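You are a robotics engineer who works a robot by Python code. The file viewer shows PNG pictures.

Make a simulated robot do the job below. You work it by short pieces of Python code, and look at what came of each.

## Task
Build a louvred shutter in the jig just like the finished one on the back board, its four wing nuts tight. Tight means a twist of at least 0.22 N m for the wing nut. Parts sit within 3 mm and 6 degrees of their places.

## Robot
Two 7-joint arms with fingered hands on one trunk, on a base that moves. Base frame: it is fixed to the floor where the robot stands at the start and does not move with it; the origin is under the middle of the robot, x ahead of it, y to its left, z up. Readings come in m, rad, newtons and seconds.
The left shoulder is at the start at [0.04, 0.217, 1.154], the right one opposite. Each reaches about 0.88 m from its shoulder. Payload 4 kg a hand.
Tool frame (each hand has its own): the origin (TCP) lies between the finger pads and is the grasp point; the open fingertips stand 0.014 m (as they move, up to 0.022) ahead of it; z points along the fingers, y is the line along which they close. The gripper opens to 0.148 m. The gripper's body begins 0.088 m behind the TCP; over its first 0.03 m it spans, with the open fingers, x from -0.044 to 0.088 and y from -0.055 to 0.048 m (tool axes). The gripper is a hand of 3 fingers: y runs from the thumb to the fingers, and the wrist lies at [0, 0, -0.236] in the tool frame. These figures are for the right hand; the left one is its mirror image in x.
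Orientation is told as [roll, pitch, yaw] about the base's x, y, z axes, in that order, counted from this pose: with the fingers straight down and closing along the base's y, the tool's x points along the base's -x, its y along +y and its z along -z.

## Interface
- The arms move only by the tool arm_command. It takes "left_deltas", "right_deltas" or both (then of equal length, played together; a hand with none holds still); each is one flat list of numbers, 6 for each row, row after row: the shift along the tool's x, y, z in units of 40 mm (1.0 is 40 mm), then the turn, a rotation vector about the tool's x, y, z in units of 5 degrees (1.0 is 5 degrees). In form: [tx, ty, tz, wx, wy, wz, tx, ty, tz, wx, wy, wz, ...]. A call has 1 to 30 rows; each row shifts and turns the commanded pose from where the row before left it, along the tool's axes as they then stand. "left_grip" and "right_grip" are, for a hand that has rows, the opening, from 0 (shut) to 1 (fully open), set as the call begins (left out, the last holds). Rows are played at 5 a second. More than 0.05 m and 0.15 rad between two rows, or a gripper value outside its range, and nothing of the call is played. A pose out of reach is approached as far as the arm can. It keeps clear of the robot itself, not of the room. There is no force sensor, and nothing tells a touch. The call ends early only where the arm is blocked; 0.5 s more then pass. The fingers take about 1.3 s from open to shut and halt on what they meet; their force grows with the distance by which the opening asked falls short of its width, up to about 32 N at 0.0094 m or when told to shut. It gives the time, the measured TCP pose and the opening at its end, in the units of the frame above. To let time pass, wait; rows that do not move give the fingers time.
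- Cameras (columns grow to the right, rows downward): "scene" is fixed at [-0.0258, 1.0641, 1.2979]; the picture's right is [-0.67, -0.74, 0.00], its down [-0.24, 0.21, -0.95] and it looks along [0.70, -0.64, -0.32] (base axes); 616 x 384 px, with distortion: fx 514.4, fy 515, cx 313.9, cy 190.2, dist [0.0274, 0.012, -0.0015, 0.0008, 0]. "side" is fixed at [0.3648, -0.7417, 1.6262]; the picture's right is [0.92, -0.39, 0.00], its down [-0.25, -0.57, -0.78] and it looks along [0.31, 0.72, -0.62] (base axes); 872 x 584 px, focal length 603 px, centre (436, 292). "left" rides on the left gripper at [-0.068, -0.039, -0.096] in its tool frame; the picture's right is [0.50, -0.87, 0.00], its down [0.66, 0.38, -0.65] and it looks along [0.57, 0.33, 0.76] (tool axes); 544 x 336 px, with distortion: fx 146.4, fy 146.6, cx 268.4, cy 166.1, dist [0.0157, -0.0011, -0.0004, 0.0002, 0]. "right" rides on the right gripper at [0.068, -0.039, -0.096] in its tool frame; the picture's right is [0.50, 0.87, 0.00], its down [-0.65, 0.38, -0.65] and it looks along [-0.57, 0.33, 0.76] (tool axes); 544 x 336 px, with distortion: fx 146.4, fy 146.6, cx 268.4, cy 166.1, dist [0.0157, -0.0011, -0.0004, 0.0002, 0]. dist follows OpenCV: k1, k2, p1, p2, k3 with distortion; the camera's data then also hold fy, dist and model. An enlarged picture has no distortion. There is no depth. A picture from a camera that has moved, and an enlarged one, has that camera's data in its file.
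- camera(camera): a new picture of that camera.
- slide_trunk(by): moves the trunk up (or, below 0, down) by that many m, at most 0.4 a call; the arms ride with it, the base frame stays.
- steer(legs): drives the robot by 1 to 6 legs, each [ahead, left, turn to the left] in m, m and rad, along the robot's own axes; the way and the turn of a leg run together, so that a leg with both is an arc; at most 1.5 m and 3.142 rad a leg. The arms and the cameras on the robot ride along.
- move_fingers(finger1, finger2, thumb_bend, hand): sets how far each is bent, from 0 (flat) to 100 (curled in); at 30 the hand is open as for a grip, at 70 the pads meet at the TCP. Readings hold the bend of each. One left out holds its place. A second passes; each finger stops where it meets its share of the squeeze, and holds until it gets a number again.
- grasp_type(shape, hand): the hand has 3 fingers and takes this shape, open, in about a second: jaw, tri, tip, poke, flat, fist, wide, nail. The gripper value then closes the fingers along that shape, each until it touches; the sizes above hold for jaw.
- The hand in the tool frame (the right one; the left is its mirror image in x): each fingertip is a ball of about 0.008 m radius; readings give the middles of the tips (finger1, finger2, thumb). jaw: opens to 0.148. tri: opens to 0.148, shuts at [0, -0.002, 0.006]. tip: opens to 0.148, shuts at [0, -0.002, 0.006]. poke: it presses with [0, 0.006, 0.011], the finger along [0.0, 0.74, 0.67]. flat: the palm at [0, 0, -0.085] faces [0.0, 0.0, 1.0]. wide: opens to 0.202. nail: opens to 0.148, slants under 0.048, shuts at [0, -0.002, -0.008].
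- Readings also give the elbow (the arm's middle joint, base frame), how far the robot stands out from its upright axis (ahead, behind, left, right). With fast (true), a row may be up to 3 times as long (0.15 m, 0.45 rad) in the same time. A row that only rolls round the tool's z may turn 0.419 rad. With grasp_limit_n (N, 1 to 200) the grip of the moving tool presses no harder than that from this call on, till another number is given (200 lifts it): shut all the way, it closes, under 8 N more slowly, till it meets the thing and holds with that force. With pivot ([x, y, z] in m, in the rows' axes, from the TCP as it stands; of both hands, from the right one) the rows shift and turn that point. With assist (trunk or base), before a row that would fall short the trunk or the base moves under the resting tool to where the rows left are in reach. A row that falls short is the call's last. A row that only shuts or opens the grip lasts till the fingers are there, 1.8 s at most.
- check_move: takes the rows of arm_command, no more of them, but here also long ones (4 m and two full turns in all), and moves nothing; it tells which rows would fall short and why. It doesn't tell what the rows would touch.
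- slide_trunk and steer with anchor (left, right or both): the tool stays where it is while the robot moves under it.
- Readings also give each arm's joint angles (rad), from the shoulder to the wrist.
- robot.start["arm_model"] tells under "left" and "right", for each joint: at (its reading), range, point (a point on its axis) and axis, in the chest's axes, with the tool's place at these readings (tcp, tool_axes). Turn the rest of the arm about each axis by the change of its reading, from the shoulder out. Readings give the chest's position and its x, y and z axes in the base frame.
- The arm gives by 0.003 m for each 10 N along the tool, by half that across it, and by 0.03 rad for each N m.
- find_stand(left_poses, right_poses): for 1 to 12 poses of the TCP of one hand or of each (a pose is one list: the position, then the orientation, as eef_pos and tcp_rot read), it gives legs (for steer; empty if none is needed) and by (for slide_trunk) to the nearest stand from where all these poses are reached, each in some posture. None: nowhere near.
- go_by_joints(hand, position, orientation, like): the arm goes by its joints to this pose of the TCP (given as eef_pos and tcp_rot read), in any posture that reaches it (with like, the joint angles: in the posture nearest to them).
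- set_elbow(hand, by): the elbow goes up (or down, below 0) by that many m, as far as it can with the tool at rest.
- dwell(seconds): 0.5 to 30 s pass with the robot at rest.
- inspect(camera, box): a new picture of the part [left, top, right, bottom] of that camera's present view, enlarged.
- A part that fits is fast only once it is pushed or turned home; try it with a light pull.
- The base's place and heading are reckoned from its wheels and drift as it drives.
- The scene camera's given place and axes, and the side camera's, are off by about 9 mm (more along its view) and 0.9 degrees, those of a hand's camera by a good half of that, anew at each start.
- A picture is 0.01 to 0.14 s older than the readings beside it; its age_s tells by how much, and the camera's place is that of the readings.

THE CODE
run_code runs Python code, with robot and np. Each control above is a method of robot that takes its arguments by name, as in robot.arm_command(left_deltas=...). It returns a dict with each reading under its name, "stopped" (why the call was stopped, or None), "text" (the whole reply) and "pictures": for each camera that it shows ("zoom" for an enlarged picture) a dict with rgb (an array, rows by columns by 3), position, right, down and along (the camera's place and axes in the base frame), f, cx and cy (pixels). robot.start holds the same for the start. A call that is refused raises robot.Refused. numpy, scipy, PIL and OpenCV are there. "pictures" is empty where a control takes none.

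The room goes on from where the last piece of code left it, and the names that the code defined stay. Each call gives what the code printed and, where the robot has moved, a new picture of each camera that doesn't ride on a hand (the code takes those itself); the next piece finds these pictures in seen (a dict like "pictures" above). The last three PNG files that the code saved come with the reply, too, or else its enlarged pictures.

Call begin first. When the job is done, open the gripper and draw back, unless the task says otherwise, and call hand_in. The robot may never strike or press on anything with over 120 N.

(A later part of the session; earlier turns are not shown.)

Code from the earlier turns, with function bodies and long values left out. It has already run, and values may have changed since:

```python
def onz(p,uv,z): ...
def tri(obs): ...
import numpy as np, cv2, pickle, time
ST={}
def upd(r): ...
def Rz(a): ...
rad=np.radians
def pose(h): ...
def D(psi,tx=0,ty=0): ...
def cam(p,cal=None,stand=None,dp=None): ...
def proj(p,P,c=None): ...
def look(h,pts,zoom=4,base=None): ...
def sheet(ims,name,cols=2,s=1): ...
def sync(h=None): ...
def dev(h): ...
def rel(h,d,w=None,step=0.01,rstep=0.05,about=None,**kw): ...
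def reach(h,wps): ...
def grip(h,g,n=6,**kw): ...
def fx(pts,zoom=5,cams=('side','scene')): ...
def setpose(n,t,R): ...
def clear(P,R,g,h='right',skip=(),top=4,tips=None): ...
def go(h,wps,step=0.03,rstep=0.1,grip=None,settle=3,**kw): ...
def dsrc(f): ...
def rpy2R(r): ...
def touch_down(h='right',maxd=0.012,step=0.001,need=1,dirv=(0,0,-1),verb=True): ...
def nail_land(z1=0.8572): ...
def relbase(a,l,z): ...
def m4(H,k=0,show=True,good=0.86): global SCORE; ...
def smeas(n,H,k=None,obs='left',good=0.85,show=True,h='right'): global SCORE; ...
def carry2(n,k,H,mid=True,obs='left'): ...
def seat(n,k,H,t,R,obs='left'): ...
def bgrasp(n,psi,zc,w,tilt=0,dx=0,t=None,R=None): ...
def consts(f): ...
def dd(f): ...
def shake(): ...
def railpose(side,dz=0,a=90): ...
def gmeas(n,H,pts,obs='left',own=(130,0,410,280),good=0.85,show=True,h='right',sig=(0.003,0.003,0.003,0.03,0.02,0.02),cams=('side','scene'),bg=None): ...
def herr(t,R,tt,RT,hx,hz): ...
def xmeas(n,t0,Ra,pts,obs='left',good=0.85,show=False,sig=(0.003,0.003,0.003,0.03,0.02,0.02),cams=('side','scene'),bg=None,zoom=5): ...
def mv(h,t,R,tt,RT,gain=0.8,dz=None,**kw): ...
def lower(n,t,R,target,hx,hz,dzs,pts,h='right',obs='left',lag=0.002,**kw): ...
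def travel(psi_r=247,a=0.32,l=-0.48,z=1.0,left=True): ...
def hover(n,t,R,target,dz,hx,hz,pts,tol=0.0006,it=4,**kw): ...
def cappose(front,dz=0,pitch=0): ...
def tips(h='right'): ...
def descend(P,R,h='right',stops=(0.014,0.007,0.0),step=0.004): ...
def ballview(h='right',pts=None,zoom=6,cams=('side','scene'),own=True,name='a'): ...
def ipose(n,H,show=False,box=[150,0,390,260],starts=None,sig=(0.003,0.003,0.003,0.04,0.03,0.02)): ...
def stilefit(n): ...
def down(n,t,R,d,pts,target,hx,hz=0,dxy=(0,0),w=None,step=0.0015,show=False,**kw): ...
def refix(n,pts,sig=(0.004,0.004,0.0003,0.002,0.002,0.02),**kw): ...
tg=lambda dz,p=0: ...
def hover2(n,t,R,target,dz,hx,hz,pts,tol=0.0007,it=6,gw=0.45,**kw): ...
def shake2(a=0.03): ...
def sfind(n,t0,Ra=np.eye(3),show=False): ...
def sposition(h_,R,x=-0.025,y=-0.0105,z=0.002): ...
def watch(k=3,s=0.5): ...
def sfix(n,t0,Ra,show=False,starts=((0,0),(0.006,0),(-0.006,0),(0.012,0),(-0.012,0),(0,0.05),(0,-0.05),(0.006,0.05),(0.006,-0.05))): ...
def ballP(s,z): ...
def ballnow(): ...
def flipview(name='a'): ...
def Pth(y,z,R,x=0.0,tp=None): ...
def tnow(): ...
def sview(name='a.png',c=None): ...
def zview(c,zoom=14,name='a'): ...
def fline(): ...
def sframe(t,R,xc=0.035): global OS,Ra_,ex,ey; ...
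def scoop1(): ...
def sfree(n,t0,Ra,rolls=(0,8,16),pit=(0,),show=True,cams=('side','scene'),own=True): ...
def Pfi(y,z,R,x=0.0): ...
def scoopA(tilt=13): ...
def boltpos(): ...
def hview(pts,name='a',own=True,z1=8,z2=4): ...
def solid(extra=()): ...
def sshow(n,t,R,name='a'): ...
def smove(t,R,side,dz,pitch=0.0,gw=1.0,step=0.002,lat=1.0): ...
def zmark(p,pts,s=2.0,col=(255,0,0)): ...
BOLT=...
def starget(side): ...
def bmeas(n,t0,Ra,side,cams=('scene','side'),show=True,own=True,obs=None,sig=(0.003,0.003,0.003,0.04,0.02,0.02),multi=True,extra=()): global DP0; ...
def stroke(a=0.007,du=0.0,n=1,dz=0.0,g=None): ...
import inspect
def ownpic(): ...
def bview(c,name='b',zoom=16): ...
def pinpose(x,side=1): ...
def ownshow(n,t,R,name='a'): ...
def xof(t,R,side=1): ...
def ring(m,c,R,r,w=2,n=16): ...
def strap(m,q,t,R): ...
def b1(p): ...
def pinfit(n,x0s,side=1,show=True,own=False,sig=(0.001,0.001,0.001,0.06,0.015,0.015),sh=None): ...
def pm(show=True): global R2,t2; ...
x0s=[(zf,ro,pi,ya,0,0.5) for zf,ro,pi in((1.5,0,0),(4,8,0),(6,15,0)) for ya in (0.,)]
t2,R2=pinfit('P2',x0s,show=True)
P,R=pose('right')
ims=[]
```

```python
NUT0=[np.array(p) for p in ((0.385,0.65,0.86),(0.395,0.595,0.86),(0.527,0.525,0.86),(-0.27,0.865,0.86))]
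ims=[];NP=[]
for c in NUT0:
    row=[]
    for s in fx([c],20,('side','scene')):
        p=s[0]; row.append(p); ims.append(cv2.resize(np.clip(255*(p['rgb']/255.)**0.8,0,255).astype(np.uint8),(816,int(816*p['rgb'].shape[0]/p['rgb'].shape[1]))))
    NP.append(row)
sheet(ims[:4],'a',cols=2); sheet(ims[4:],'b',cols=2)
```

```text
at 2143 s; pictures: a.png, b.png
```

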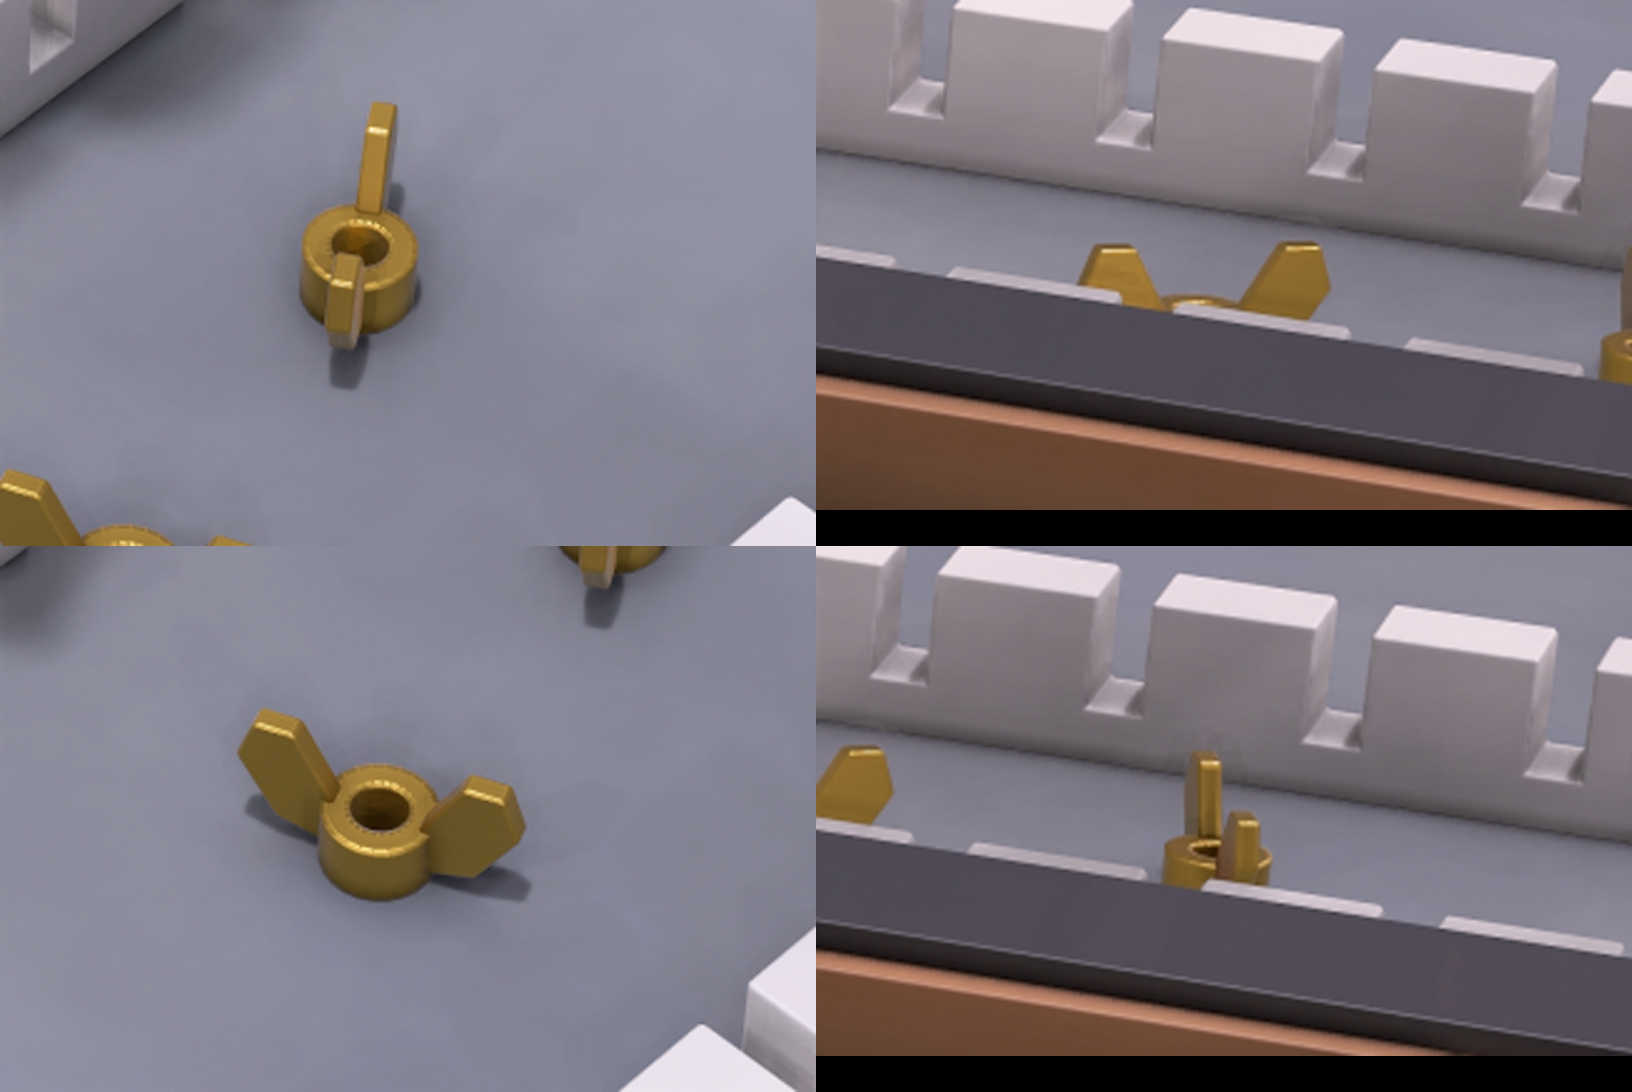

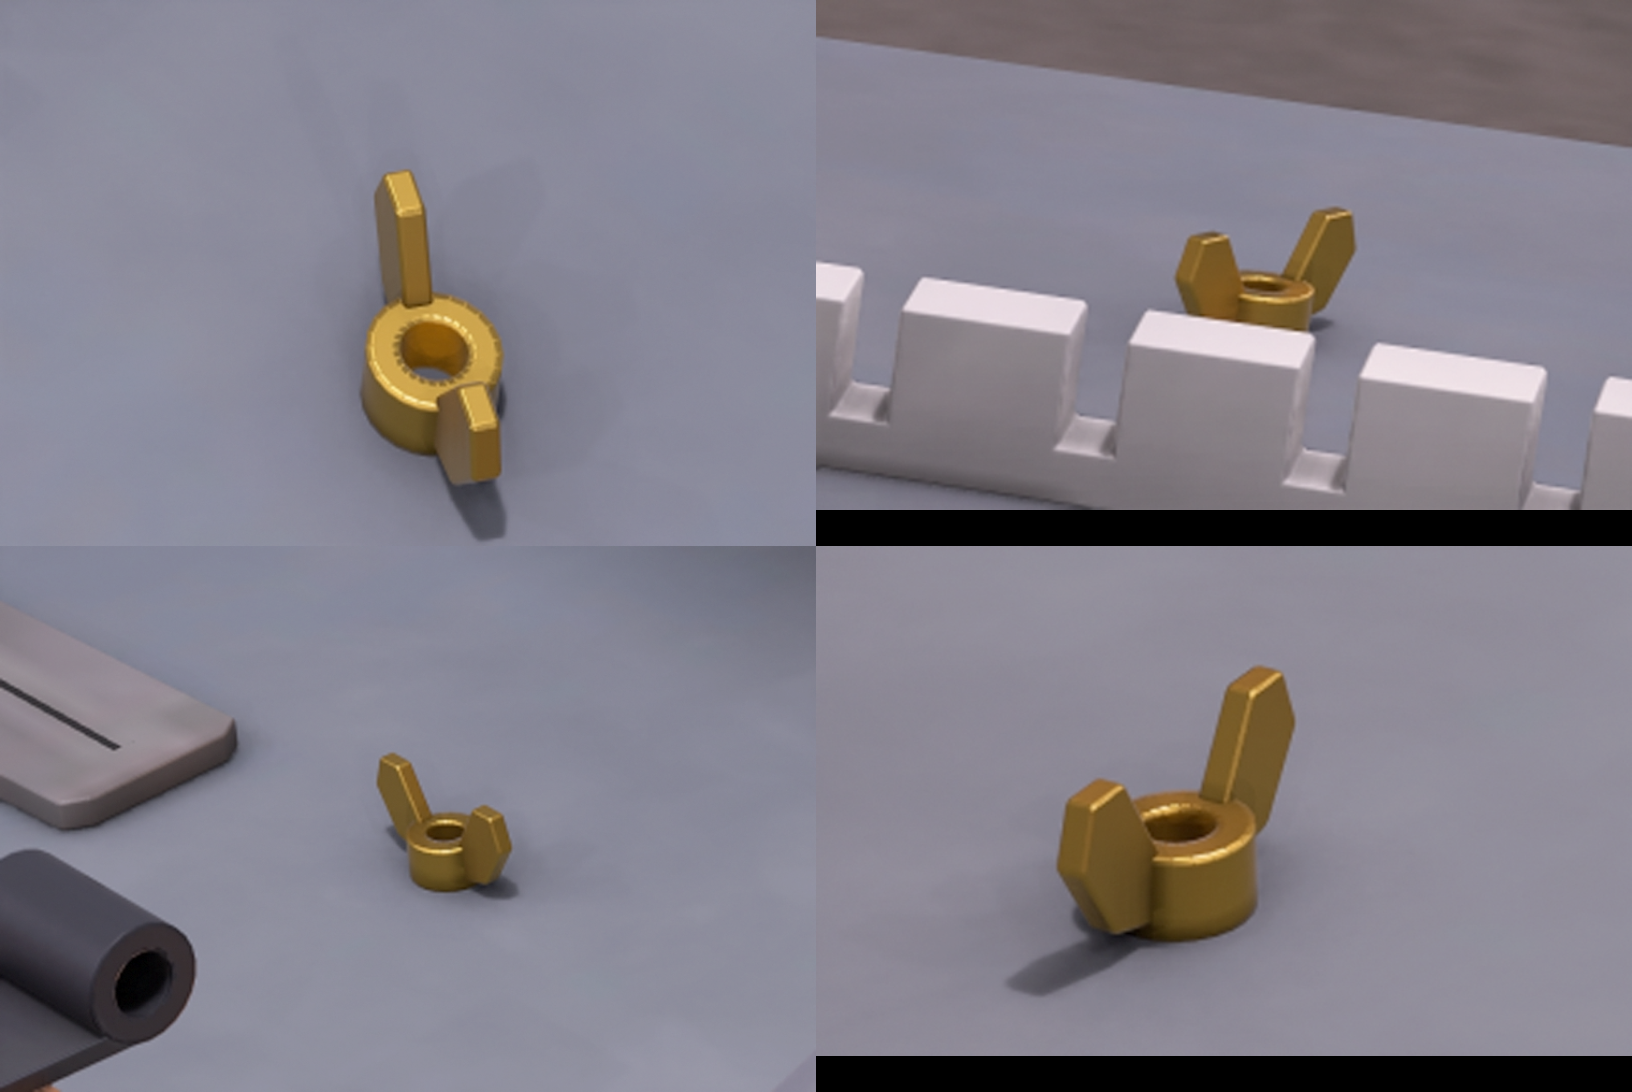

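```python
for f in (proj,onz,tri,fx,look): dd(f)
p=NP[1][0]; print({k:(v if k!='rgb' else v.shape) for k,v in p.items()})
def brass(rgb):
    f=rgb.astype(np.float32); r,g,b=f[...,0],f[...,1],f[...,2]
    return (g-b)/(r+g+b+30), (r-g)/(r+g+b+30)
ims=[]
for p in (NP[1][0],NP[3][1],NP[0][1]):
    y,x=brass(p['rgb']); ims.append(cv2.resize(np.clip(np.dstack([y*800+60,x*800+60,0*y]),0,255).astype(np.uint8),(816,520)))
    h,w=y.shape
    print(np.round(np.percentile(y[y>0.1],[5,50,95]),3),np.round(np.percentile(x[y>0.1],[5,50,95]),3))
sheet(ims,'a',cols=2)
```

```text
],
       [-0.811 ,  0.0158,  1.1849,  0.062 ],
       [-0.811 ,  0.0158,  1.1849,  0.058 ],
       [-0.8023,  0.0378,  1.1942,  0.058 ],
       [-0.7937,  0.0598,  1.2035,  0.058 ],
       [-0.785 ,  0.0818,  1.2128,  0.058 ],
       [-0.7763,  0.1038,  1.2221,  0.058 ],
       [-0.7677,  0.1258,  1.2314,  0.058 ],
       [-0.759 ,  0.1478,  1.2406,  0.058 ],
       [-0.7504,  0.1698,  1.2499,  0.058 ],
       [-0.7417,  0.1919,  1.2592,  0.058 ],
       [-0.7331,  0.2139,  1.2685,  0.058 ],
       [-0.7244,  0.2359,  1.2778,  0.058 ],
       [-0.7158,  0.2579,  1.2871,  0.058 ],
       [-0.811 ,  0.0158,  1.1849,  0.078 ],
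       [-0.7185,  0.2612,  1.2504,  0.042 ],
       [-0.7185,  0.2613,  1.2204,  0.042 ],
       [-0.7185,  0.2614,  1.1954,  0.042 ],
       [-0.6958,  0.2323,  1.1384,  0.0125],
       [-0.6936,  0.2295,  1.1333,  0.0125],
       [-0.6915,  0.2267,  1.1281,  0.0125],
       [-0.6893,  0.224 ,  1.123 ,  0.0125],
       [-0.6872,  0.2212,  1.1179,  0.0125],
       [-0.685 ,  0.2185,  1.1127,  0.0125],
       [-0.6829,  0.2157,  1.1076,  0.0125],
       [-0.6807,  0.213 ,  1.1025,  0.0125],
       [-0.6786,  0.2102,  1.0974,  0.0125],
       [-0.6786,  0.2102,  1.0974,  0.011 ],
       [-0.6773,  0.2085,  1.0922,  0.011 ],
       [-0.6759,  0.2068,  1.087 ,  0.011 ],
       [-0.6746,  0.2051,  1.0818,  0.011 ],
       [-0.6733,  0.2034,  1.0767,  0.011 ],
       [-0.6719,  0.2017,  1.0715,  0.011 ],
       [-0.6706,  0.2   ,  1.0663,  0.011 ],
       [-0.6706,  0.2   ,  1.0663,  0.0095],
       [-0.67  ,  0.1993,  1.0608,  0.0095],
       [-0.6694,  0.1985,  1.0553,  0.0095],
       [-0.6688,  0.1977,  1.0498,  0.0095],
       [-0.6682,  0.1969,  1.0443,  0.0095],
       [-0.7045,  0.2957,  1.1385,  0.0125],
       [-0.7032,  0.299 ,  1.1334,  0.0125],
       [-0.7018,  0.3022,  1.1283,  0.0125],
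       [-0.7005,  0.3055,  1.1232,  0.0125],
       [-0.6992,  0.3087,  1.118 ,  0.0125],
       [-0.6979,  0.312 ,  1.1129,  0.0125],
       [-0.6965,  0.3152,  1.1078,  0.0125],
       [-0.6952,  0.3185,  1.1027,  0.0125],
       [-0.6939,  0.3217,  1.0976,  0.0125],
       [-0.6939,  0.3217,  1.0976,  0.011 ],
       [-0.6931,  0.3237,  1.0925,  0.011 ],
       [-0.6923,  0.3257,  1.0874,  0.011 ],
       [-0.6915,  0.3277,  1.0823,  0.011 ],
       [-0.6907,  0.3297,  1.0772,  0.011 ],
       [-0.6898,  0.3317,  1.0722,  0.011 ],
       [-0.689 ,  0.3337,  1.0671,  0.011 ],
       [-0.689 ,  0.3337,  1.0671,  0.0095],
       [-0.6886,  0.3346,  1.0616,  0.0095],
       [-0.6883,  0.3355,  1.0561,  0.0095],
       [-0.6879,  0.3364,  1.0506,  0.0095],
       [-0.6875,  0.3373,  1.0451,  0.0095],
       [-0.7551,  0.2565,  1.1384,  0.0125],
       [-0.7586,  0.256 ,  1.1333,  0.0125],
       [-0.7621,  0.2555,  1.1282,  0.0125],
       [-0.7656,  0.2551,  1.1231,  0.0125],
       [-0.7691,  0.2546,  1.118 ,  0.0125],
       [-0.7726,  0.2541,  1.1129,  0.0125],
       [-0.7761,  0.2536,  1.1078,  0.0125],
       [-0.7796,  0.2532,  1.1027,  0.0125],
       [-0.7831,  0.2527,  1.0976,  0.0125],
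       [-0.7831,  0.2527,  1.0976,  0.011 ],
       [-0.7853,  0.2524,  1.0925,  0.011 ],
       [-0.7875,  0.2521,  1.0875,  0.011 ],
       [-0.7897,  0.2518,  1.0825,  0.011 ],
       [-0.7919,  0.2515,  1.0774,  0.011 ],
       [-0.7941,  0.2512,  1.0724,  0.011 ],
       [-0.7963,  0.2509,  1.0674,  0.011 ],
       [-0.7963,  0.2509,  1.0674,  0.0095],
       [-0.7974,  0.2509,  1.0618,  0.0095],
       [-0.7984,  0.2508,  1.0563,  0.0095],
       [-0.7995,  0.2508,  1.0508,  0.0095],
       [-0.8006,  0.2507,  1.0453,  0.0095],
       [-0.7185,  0.2614,  1.1724,  0.042 ],
       [-0.7509,  0.1813,  1.1552,  0.024 ],
       [-0.0562,  0.2742,  1.1638,  0.062 ],
       [-0.0235,  0.2808,  1.164 ,  0.062 ],
       [ 0.0092,  0.2873,  1.1643,  0.062 ],
       [ 0.0418,  0.2939,  1.1646,  0.062 ],
       [ 0.0745,  0.3005,  1.1648,  0.062 ],
       [ 0.1072,  0.307 ,  1.1651,  0.062 ],
       [ 0.1398,  0.3136,  1.1654,  0.062 ],
       [ 0.1725,  0.3201,  1.1656,  0.062 ],
       [ 0.2052,  0.3267,  1.1659,  0.062 ],
       [ 0.2378,  0.3333,  1.1662,  0.062 ],
       [ 0.2705,  0.3398,  1.1664,  0.062 ],
       [ 0.3032,  0.3464,  1.1667,  0.062 ],
       [ 0.3032,  0.3464,  1.1667,  0.058 ],
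       [ 0.3032,  0.3709,  1.1731,  0.058 ],
       [ 0.3033,  0.3955,  1.1796,  0.058 ],
       [ 0.3034,  0.4201,  1.186 ,  0.058 ],
       [ 0.3035,  0.4447,  1.1924,  0.058 ],
       [ 0.3035,  0.4693,  1.1989,  0.058 ],
       [ 0.3036,  0.4938,  1.2053,  0.058 ],
       [ 0.3037,  0.5184,  1.2117,  0.058 ],
       [ 0.3038,  0.543 ,  1.2182,  0.058 ],
       [ 0.3038,  0.5676,  1.2246,  0.058 ],
       [ 0.3039,  0.5921,  1.231 ,  0.058 ],
       [ 0.304 ,  0.6167,  1.2375,  0.058 ],
       [ 0.3032,  0.3464,  1.1667,  0.078 ],
       [ 0.302 ,  0.6211,  1.1999,  0.042 ],
       [ 0.302 ,  0.621 ,  1.1699,  0.042 ],
       [ 0.302 ,  0.6209,  1.1449,  0.042 ],
       [ 0.3206,  0.6528,  1.0878,  0.0125],
       [ 0.3219,  0.655 ,  1.0823,  0.0125],
       [ 0.3232,  0.6572,  1.0767,  0.0125],
       [ 0.3245,  0.6594,  1.0711,  0.0125],
       [ 0.3258,  0.6616,  1.0655,  0.0125],
       [ 0.327 ,  0.6638,  1.0599,  0.0125],
       [ 0.3283,  0.666 ,  1.0544,  0.0125],
       [ 0.3296,  0.6683,  1.0488,  0.0125],
       [ 0.3309,  0.6705,  1.0432,  0.0125],
       [ 0.3309,  0.6705,  1.0432,  0.011 ],
       [ 0.3303,  0.6694,  1.0396,  0.011 ],
       [ 0.3297,  0.6683,  1.036 ,  0.011 ],
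       [ 0.329 ,  0.6672,  1.0325,  0.011 ],
       [ 0.3284,  0.666 ,  1.0289,  0.011 ],
       [ 0.3277,  0.6649,  1.0253,  0.011 ],
       [ 0.3271,  0.6638,  1.0217,  0.011 ],
       [ 0.3271,  0.6638,  1.0217,  0.0095],
       [ 0.3255,  0.6609,  1.0174,  0.0095],
       [ 0.324 ,  0.658 ,  1.013 ,  0.0095],
       [ 0.3224,  0.6551,  1.0087,  0.0095],
       [ 0.3208,  0.6522,  1.0043,  0.0095],
       [ 0.3205,  0.5887,  1.088 ,  0.0125],
       [ 0.3218,  0.5865,  1.0825,  0.0125],
       [ 0.323 ,  0.5843,  1.0769,  0.0125],
       [ 0.3243,  0.582 ,  1.0713,  0.0125],
       [ 0.3256,  0.5798,  1.0657,  0.0125],
       [ 0.3268,  0.5776,  1.0602,  0.0125],
       [ 0.3281,  0.5754,  1.0546,  0.0125],
       [ 0.3294,  0.5732,  1.049 ,  0.0125],
       [ 0.3306,  0.5709,  1.0434,  0.0125],
       [ 0.3306,  0.5709,  1.0434,  0.011 ],
       [ 0.33  ,  0.572 ,  1.0395,  0.011 ],
       [ 0.3294,  0.5731,  1.0356,  0.011 ],
       [ 0.3287,  0.5742,  1.0317,  0.011 ],
       [ 0.3281,  0.5753,  1.0278,  0.011 ],
       [ 0.3275,  0.5764,  1.0239,  0.011 ],
       [ 0.3268,  0.5775,  1.02  ,  0.011 ],
       [ 0.3268,  0.5775,  1.02  ,  0.0095],
       [ 0.325 ,  0.5803,  1.0157,  0.0095],
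       [ 0.3232,  0.5831,  1.0113,  0.0095],
       [ 0.3214,  0.5859,  1.007 ,  0.0095],
       [ 0.3196,  0.5887,  1.0026,  0.0095],
       [ 0.265 ,  0.6208,  1.0879,  0.0125],
       [ 0.2625,  0.6208,  1.0824,  0.0125],
       [ 0.2599,  0.6208,  1.0768,  0.0125],
       [ 0.2574,  0.6208,  1.0712,  0.0125],
       [ 0.2548,  0.6208,  1.0656,  0.0125],
       [ 0.2523,  0.6208,  1.06  ,  0.0125],
       [ 0.2497,  0.6208,  1.0545,  0.0125],
       [ 0.2472,  0.6208,  1.0489,  0.0125],
       [ 0.2446,  0.6207,  1.0433,  0.0125],
       [ 0.2446,  0.6207,  1.0433,  0.011 ],
       [ 0.2459,  0.6207,  1.0394,  0.011 ],
       [ 0.2472,  0.6207,  1.0354,  0.011 ],
       [ 0.2484,  0.6207,  1.0315,  0.011 ],
       [ 0.2497,  0.6207,  1.0276,  0.011 ],
       [ 0.251 ,  0.6207,  1.0236,  0.011 ],
       [ 0.2522,  0.6207,  1.0197,  0.011 ],
       [ 0.2522,  0.6207,  1.0197,  0.0095],
       [ 0.2556,  0.6207,  1.0154,  0.0095],
       [ 0.2589,  0.6208,  1.011 ,  0.0095],
       [ 0.2622,  0.6208,  1.0067,  0.0095],
       [ 0.2655,  0.6209,  1.0023,  0.0095],
       [ 0.302 ,  0.6209,  1.1219,  0.042 ],
       [ 0.2592,  0.6959,  1.1047,  0.024 ]])}
[0.146 0.199 0.218] [0.084 0.102 0.154]
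[0.137 0.193 0.22 ] [0.101 0.125 0.179]
[0.123 0.209 0.219] [0.097 0.131 0.142]
at 2143 s; pictures: a.png
```

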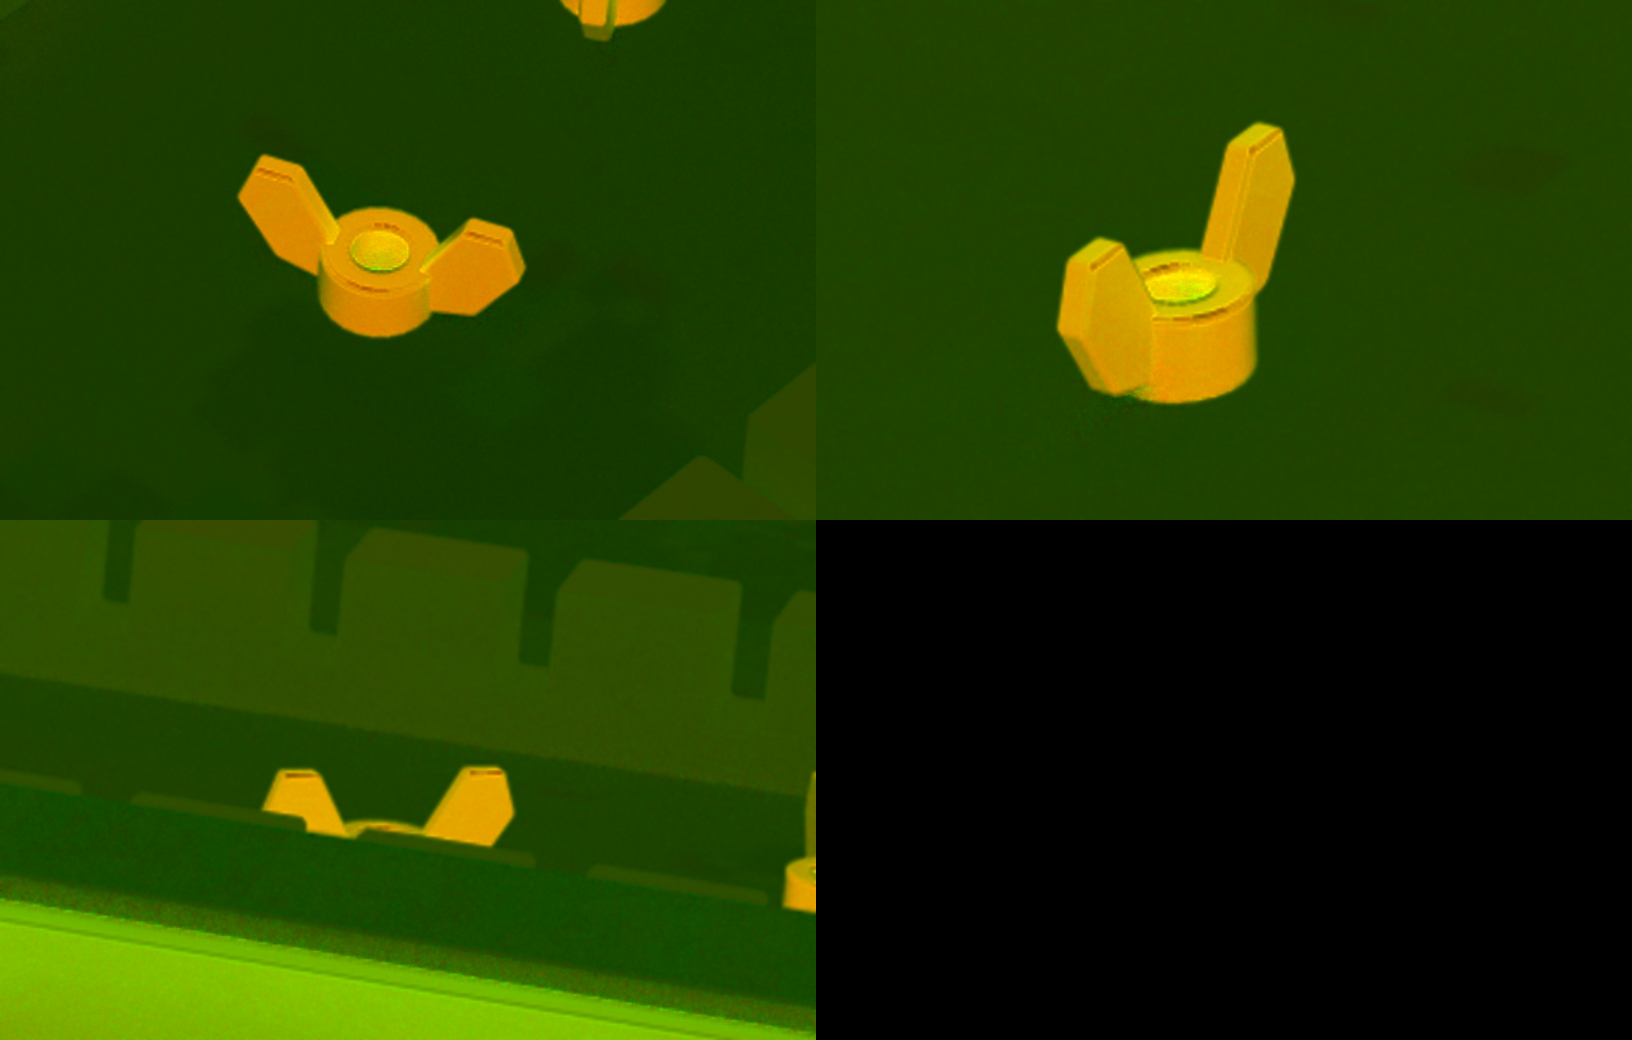

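```python
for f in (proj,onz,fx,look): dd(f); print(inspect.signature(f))
p=NP[1][0]; print([k for k in p], p['f'], p['rgb'].shape)
```

```text
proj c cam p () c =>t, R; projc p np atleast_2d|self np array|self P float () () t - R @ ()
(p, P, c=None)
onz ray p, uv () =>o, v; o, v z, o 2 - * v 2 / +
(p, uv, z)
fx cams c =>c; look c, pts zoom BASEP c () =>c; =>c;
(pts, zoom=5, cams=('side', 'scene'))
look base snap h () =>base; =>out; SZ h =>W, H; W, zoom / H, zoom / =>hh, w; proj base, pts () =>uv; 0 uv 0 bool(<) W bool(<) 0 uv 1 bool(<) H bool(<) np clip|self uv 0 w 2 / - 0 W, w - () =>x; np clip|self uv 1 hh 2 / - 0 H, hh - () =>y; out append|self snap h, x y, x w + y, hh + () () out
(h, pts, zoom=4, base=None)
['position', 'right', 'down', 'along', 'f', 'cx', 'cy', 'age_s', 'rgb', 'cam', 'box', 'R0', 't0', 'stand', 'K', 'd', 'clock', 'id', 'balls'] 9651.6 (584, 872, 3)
at 2143 s; pictures: none, as the robot has not moved
```

```python
from scipy.optimize import least_squares
NQ=dict(r=7.0,h=8.0,t=1.6,ax=5.0,az=1.5,bx=12.0,bz=3.5,cx=18.0,cz=12.5,dx=16.0,dz=19.0,ex=11.5,ez=19.0,fx=5.0,fz=8.0)
def nutparts(q=None):
    q=q or NQ
    a=np.arange(24)*2*np.pi/24
    hub=np.array([[q['r']*np.cos(t),q['r']*np.sin(t),z] for t in a for z in(0,q['h'])])
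    W=np.array([[q[k+'x'],y,q[k+'z']] for k in'abcdef' for y in(-q['t'],q['t'])])
    return [hub*1e-3,W*1e-3,W*[-1,1,1]*1e-3]
def brassmask(rgb):
    f=cv2.GaussianBlur(rgb.astype(np.float32),(0,0),0.8); r,g,b=f[...,0],f[...,1],f[...,2]; s=r+g+b+30
    y=(g-b)/s; x=(r-g)/s
    return (y>0.085)&(x>0.02)&(y>0.75*x)
def ncont(p,c,rad_=0.03,n=260):
    m=brassmask(p['rgb']).astype(np.uint8)
    m=cv2.morphologyEx(m,cv2.MORPH_OPEN,np.ones((3,3),np.uint8))
    uv=proj(p,[c])[0]; d=np.linalg.norm(cam(p)[0]-c); s=p['f']/d
    cs,_=cv2.findContours(m,cv2.RETR_EXTERNAL,cv2.CHAIN_APPROX_NONE)
    out=[]
    for k in cs:
        k=k[:,0,:].astype(float)
        if cv2.contourArea(k.astype(np.float32))<(0.0012*s)**2: continue
        if np.linalg.norm(k.mean(0)-uv)>rad_*s: continue
        H_,W_=m.shape; k=k[(k[:,0]>1)&(k[:,1]>1)&(k[:,0]<W_-2)&(k[:,1]<H_-2)]
        out.append(k)
    if not out: return np.zeros((0,2)),s
    k=np.vstack(out); st=max(1,len(k)//n)
    return k[::st],s
def nsd(p,pts,parts,t,R):
    best=np.full(len(pts),1e9)
    for P in parts:
        uv=proj(p,P@R.T+t); h=cv2.convexHull(uv.astype(np.float32),returnPoints=False)[:,0]; v=uv[h]
        e=np.roll(v,-1,0)-v; L=np.linalg.norm(e,axis=1); k=L>1e-6; v=v[k]; e=e[k]/L[k,None]
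        nrm=np.stack([e[:,1],-e[:,0]],1)
        if ((v.mean(0)-v[0])@nrm[0])>0: nrm=-nrm
        best=np.minimum(best,(pts@nrm.T-(v*nrm).sum(1)).max(1))
    return best+0.5
def nres(obs,parts,t,R,c=0.25):
    rs=[]
    for p,k,s,w in obs:
        if len(k)==0: continue
        d=nsd(p,k,parts,t,R)/s*1000
        cc=np.where(d>0,3*c,c)
        rs.append(w*np.sign(d)*cc*np.sqrt(np.log1p((d/cc)**2))/0.15*np.sqrt(20/max(len(k),100)))
    return np.concatenate(rs)
def ndraw(p,t,R,size=816,parts=None,gam=0.8):
    s=size/p['rgb'].shape[1]
    im=cv2.resize(np.clip(255*(p['rgb']/255.)**gam,0,255).astype(np.uint8),None,fx=s,fy=s,interpolation=cv2.INTER_CUBIC)
    for P in parts or nutparts():
        uv=(proj(p,P@R.T+t)+0.5)*s-0.5; h=cv2.convexHull(uv.astype(np.float32))
        cv2.polylines(im,[np.round(h*16).astype(np.int32)],True,(255,0,0),1,cv2.LINE_AA,4)
    return im
ZB=0.8495
init=[]
for i,c in enumerate(NUT0):
    p=NP[i][0]; k,s=ncont(p,c,0.02); g=onz(p,k.mean(0),ZB+0.009)
    ob=[(p,)+ncont(p,np.array(g),0.02)+(1,) for p in NP[i]]
    bst=None
    for a in range(0,180,20):
        f=lambda x:nres(ob,nutparts(),np.array([g[0]+x[0]*1e-3,g[1]+x[1]*1e-3,ZB]),Rz(x[2]/20),1.0)
        r=least_squares(f,[0,0,rad(a)*20],diff_step=None,x_scale=1,max_nfev=30)
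        if bst is None or r.cost<bst.cost: bst=r
    x=bst.x; init.append(([g[0]+x[0]*1e-3,g[1]+x[1]*1e-3,x[2]/20],ob)); print(np.round(init[-1][0],4),np.degrees(x[2]/20),bst.cost)
keys=list(NQ)
def fall(x,c):
    q=dict(zip(keys,x[:len(keys)])); parts=nutparts(q); rs=[(x[:len(keys)]-np.array([NQ[k] for k in keys]))/5]
    for i,(p0,ob) in enumerate(init):
        y=x[len(keys)+4*i:len(keys)+4*i+4]
        rs+= [nres(ob,parts,np.array([p0[0]+y[0]*1e-3,p0[1]+y[1]*1e-3,ZB+y[3]*1e-3]),Rz(p0[2]+y[2]/20),c),[y[3]/0.5]]
    return np.concatenate(rs)
x=np.r_[[NQ[k] for k in keys],np.zeros(16)]
for c in (1.0,0.4,0.2): r=least_squares(fall,x,args=(c,),max_nfev=25); x=r.x
NQ.update({k:float(v) for k,v in zip(keys,x)}); print({k:round(v,2) for k,v in NQ.items()})
NUT=[]
for i,(p0,ob) in enumerate(init):
    y=x[len(keys)+4*i:len(keys)+4*i+4]; NUT.append((np.array([p0[0]+y[0]*1e-3,p0[1]+y[1]*1e-3,ZB+y[3]*1e-3]),p0[2]+y[2]/20)); print(np.round(NUT[-1][0],4),round(np.degrees(NUT[-1][1])%180,1))
sheet([ndraw(NP[i][j],NUT[i][0],Rz(NUT[i][1])) for i,j in((0,0),(0,1),(1,0),(2,0),(3,0),(3,1))],'a',cols=2)
```

```text
[0.3744 0.6518 2.1367] 122.42294557645857 674.3215200212694
[0.3887 0.5954 0.324 ] 18.561630940162736 656.8150270357097
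[ 0.532   0.5219 -0.6057] -34.70291893799257 657.4250863624258
[-0.2695  0.8707 -0.0066] -0.3784028531761291 391.1781707041528
{'r': 6.61, 'h': 7.64, 't': 1.28, 'ax': 7.12, 'az': 1.59, 'bx': 11.73, 'bz': 2.95, 'cx': 16.71, 'cz': 10.83, 'dx': 14.88, 'dz': 16.51, 'ex': 5.86, 'ez': 8.85, 'fx': 10.16, 'fz': 16.53}
[0.3746 0.6518 0.8492] 122.4
[0.3889 0.5958 0.8492] 21.6
[0.532  0.5219 0.8492] 146.5
[-0.2695  0.8709  0.849 ] 179.6
at 2143 s; pictures: a.png
```

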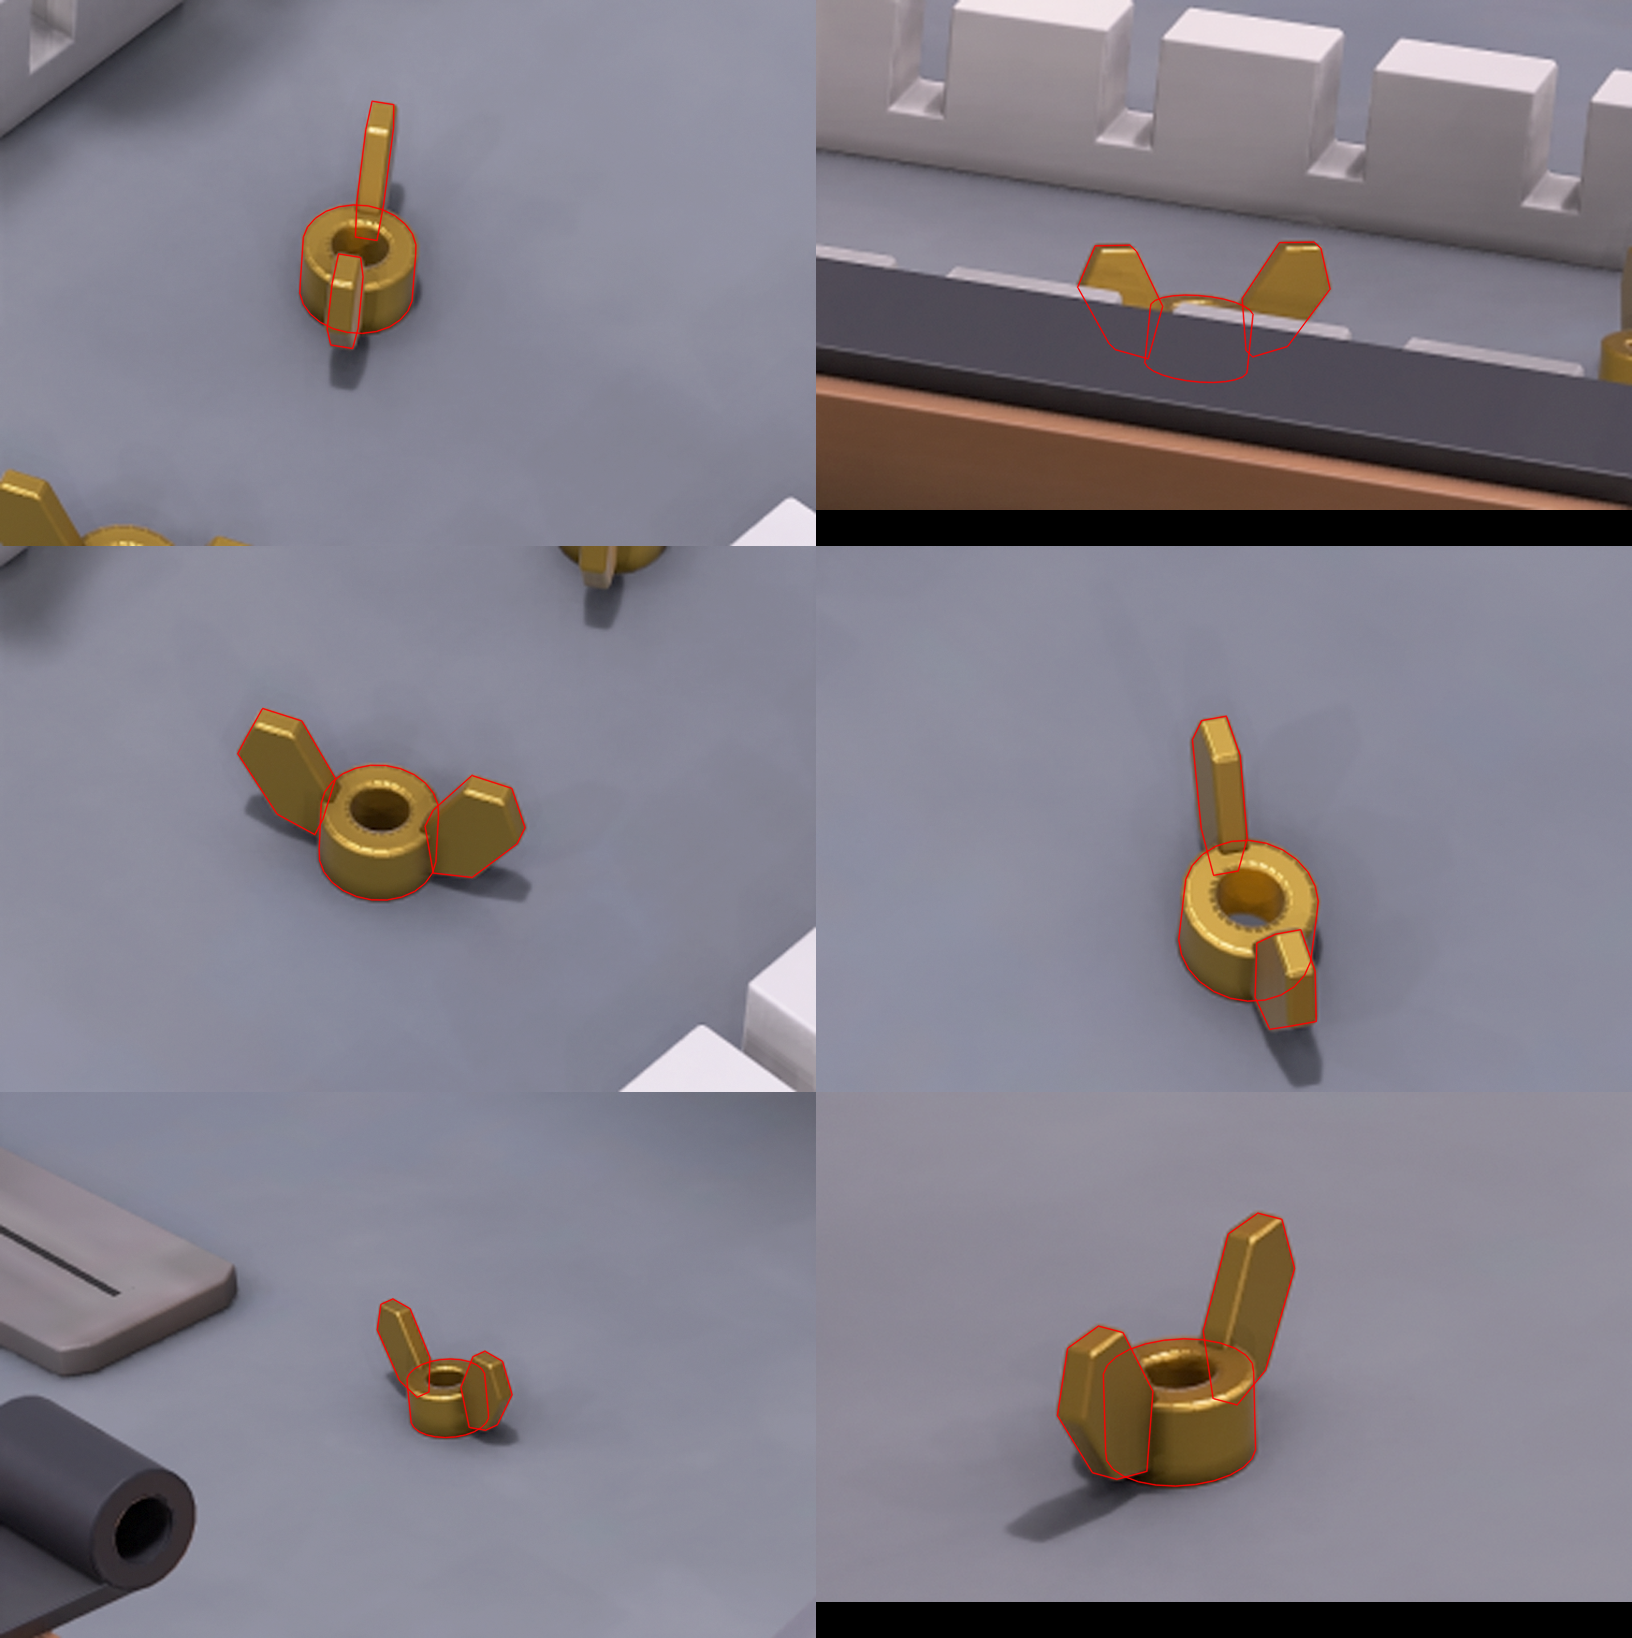

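```python
dd(boltpos); dd(clear); dd(reach); dd(descend); dd(touch_down)
print(ST['right_joints'] if 'right_joints' in ST else [k for k in ST])
for nm,(c,a) in enumerate(NUT):
    for ps in (np.degrees(a)%180+90,np.degrees(a)%180+270):
        print(nm,round(ps),reach('right',[(np.r_[c[:2],1.0],D(360)),(np.r_[c[:2],1.0],D((360+ps)/2)),(np.r_[c[:2],1.0],D(ps)),(np.r_[c[:2],0.864],D(ps))]))
```

```text
boltpos =>out; ('SA', 'SB') =>n; PR Q n () =>t, R; (-1, 1) =>s, out; append|self t, R np array|self s 0.198 * 0 0 () @ + () np array|self out ()
clear hand_balls tips tips_for g, h () tips 0.0088 () =>b, h; 'right' bool(==) 1 -1 =>s; np vstack|self b, s 0.075 * -0.043 -0.105 0.022 (0, 0, -0.17, 0.04) (0, 0, -0.236, 0.062) () =>b, b; None None None 3 R T @ np array|self P () + =>C; =>res; obstacles skip () =>n; =>c, Rb; =>hh; np abs|self C, c - Rb @ () hh - =>d; np linalg norm|self np maximum|self d 0 () 1 ('axis',) () np minimum|self d max|self 1 () 0 () + b None None 3 - =>sd; min res get|self n 9 () sd min|self () () res, n =>; sorted res items|self () <code object <lambda> at 0x7f30306b2b10, file "<string>", line 26> ('key',) () None top n v =>n; =>v; n round float v () 1000 * 1 () =>v; =>n; =>v; =>n;
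reach chk h, wps () =>t, t; startswith|self 'every' () t split|self '\n' () 0
descend tips h () copy|self () =>f0; stops =>d; P, R None None 2 d * - =>Pd; Pd pose h () 0 - =>e; rel h, e np array|self (0.6, 0.6, 1) () * step ('step',) () np abs|self tips h () f0 - () max|self () =>ch; print '  at' d np round|self pose h () 0 Pd - 1000 * 1 () ch 1e-06 bool(>) 'touch' '' () ch 1e-06 bool(>) print tips h () ()
touch_down np array|self ST h '_fingertips' + () =>ref; np zeros|self 3 bool () =>hit; 0 =>d; d, maxd 1e-09 - bool(<) rel h np array|self dirv float () step * 0.002 2 ('step', 'settle') () d, step += =>d; np array|self ST h '_fingertips' + () =>now, hit; np abs|self now, ref - () max|self 1 () 1e-06 > |= =>hit; hit sum|self () need bool(>=) d, maxd 1e-09 - bool(<) verb print '  touch' hit 'after %.1f mm' d 1000 * % 'z' round pose h () 0 2 4 () dev h () 0 () hit, d
['stopped', 'clock', 'left_eef_pos', 'left_tcp_rot', 'left_opening', 'left_shape', 'left_bend', 'left_fingertips', 'left_joint angles', 'left_elbow', 'right_eef_pos', 'right_tcp_rot', 'right_opening', 'right_shape', 'right_bend', 'right_fingertips', 'right_joint angles', 'right_elbow', 'trunk travel left (down, up)', 'robot x, y, heading', 'stands out', 'chest position', 'chest axes', 'arm_model', "right joints allow a turn about the tool's z of", "left joints allow a turn about the tool's z of", 'left hand out of reach, approached as far as the arm can']
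0 212 (True, 'every row is in reach')
0 392 (True, 'every row is in reach')
1 112 (True, 'every row is in reach')
1 292 (True, 'every row is in reach')
2 237 (False, 'right hand would fall short: row 2 (row 2: joint 7 at its end (1 is at the shoulder); short by 0.011 m and 0.0 rad; another posture of the arm reaches the last pose; with assist the robot looks for a place from which the rows are in reach)')
2 417 (False, 'right hand would fall short: row 2, 3, 4, 5, 6, 7 (row 2: joint 7 at its end (1 is at the shoulder); short by 0.011 m and 0.0 rad; another posture of the arm reaches the last pose; with assist the robot looks for a place from which the rows are in reach)')
3 270 (True, 'every row is in reach')
3 450 (True, 'every row is in reach')
at 2143 s; pictures: scene, side
```

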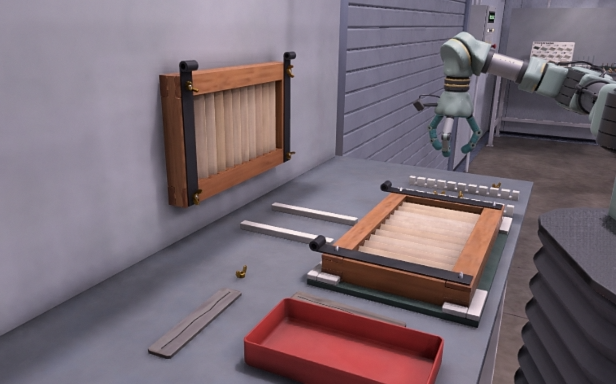

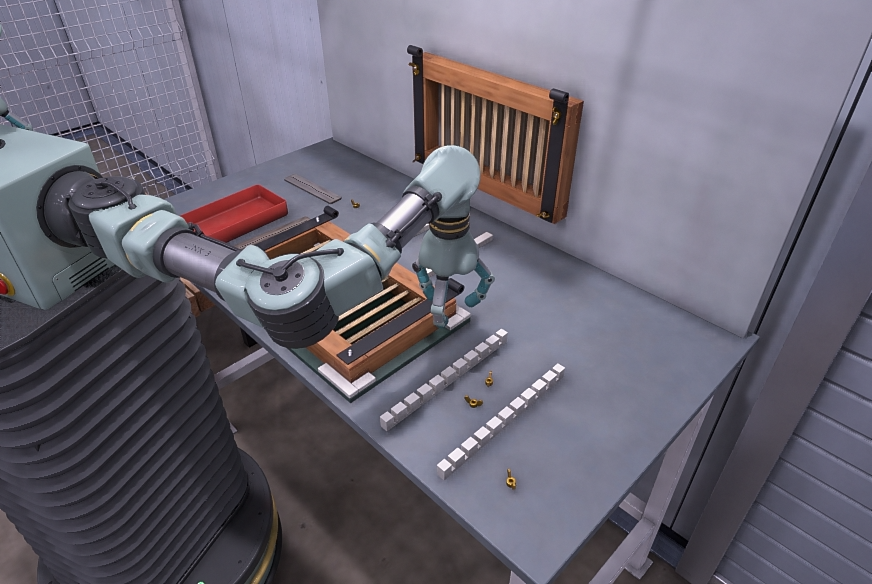

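```python
print(ST['right_joint angles'], ST["right joints allow a turn about the tool's z of"])
r=robot.grasp_type(shape='tri',hand='right'); upd(r)
c,a=NUT[1]
_=go('right',[(np.r_[c[:2],0.96],D(291.6))],step=0.02,rstep=0.12,grip=0.034/0.148,settle=3)
print(ST['right_joint angles'], ST["right joints allow a turn about the tool's z of"], np.round(tips()*1000,1), ST['right_bend'])
BT={k:np.r_[v,0.918] for k,v in BOLT.items()}
def boltparts():
    a=np.arange(24)*2*np.pi/24
    return [np.array([[r*np.cos(t),r*np.sin(t),z] for t in a for r,z in((2.9,-9.3),(2.9,-1.2),(1.8,0))])*1e-3]
BP={k:[s[0] for s in fx([v-[0,0,0.004]],30,('side','scene'))] for k,v in BT.items()}
ims=[ndraw(p,BT[k],np.eye(3),size=408,parts=boltparts()) for k in BT for p in BP[k]]
sheet(ims,'a',cols=4)
```

```text
[1.62, 1.831, -1.361, 1.564, -2.429, 2.304, -2.304] [5.585, -0.873]
[1.787, 1.88, -1.571, 1.3, -2.449, 2.173, -1.349] [4.538, -1.745] [[ 21.5  11.    5.9]
 [-21.4  12.3   5.8]
 [ -0.5 -25.5   6.1]] [61.0, 61.0, 60.0]
at 2147 s; pictures: scene, side, a.png
```

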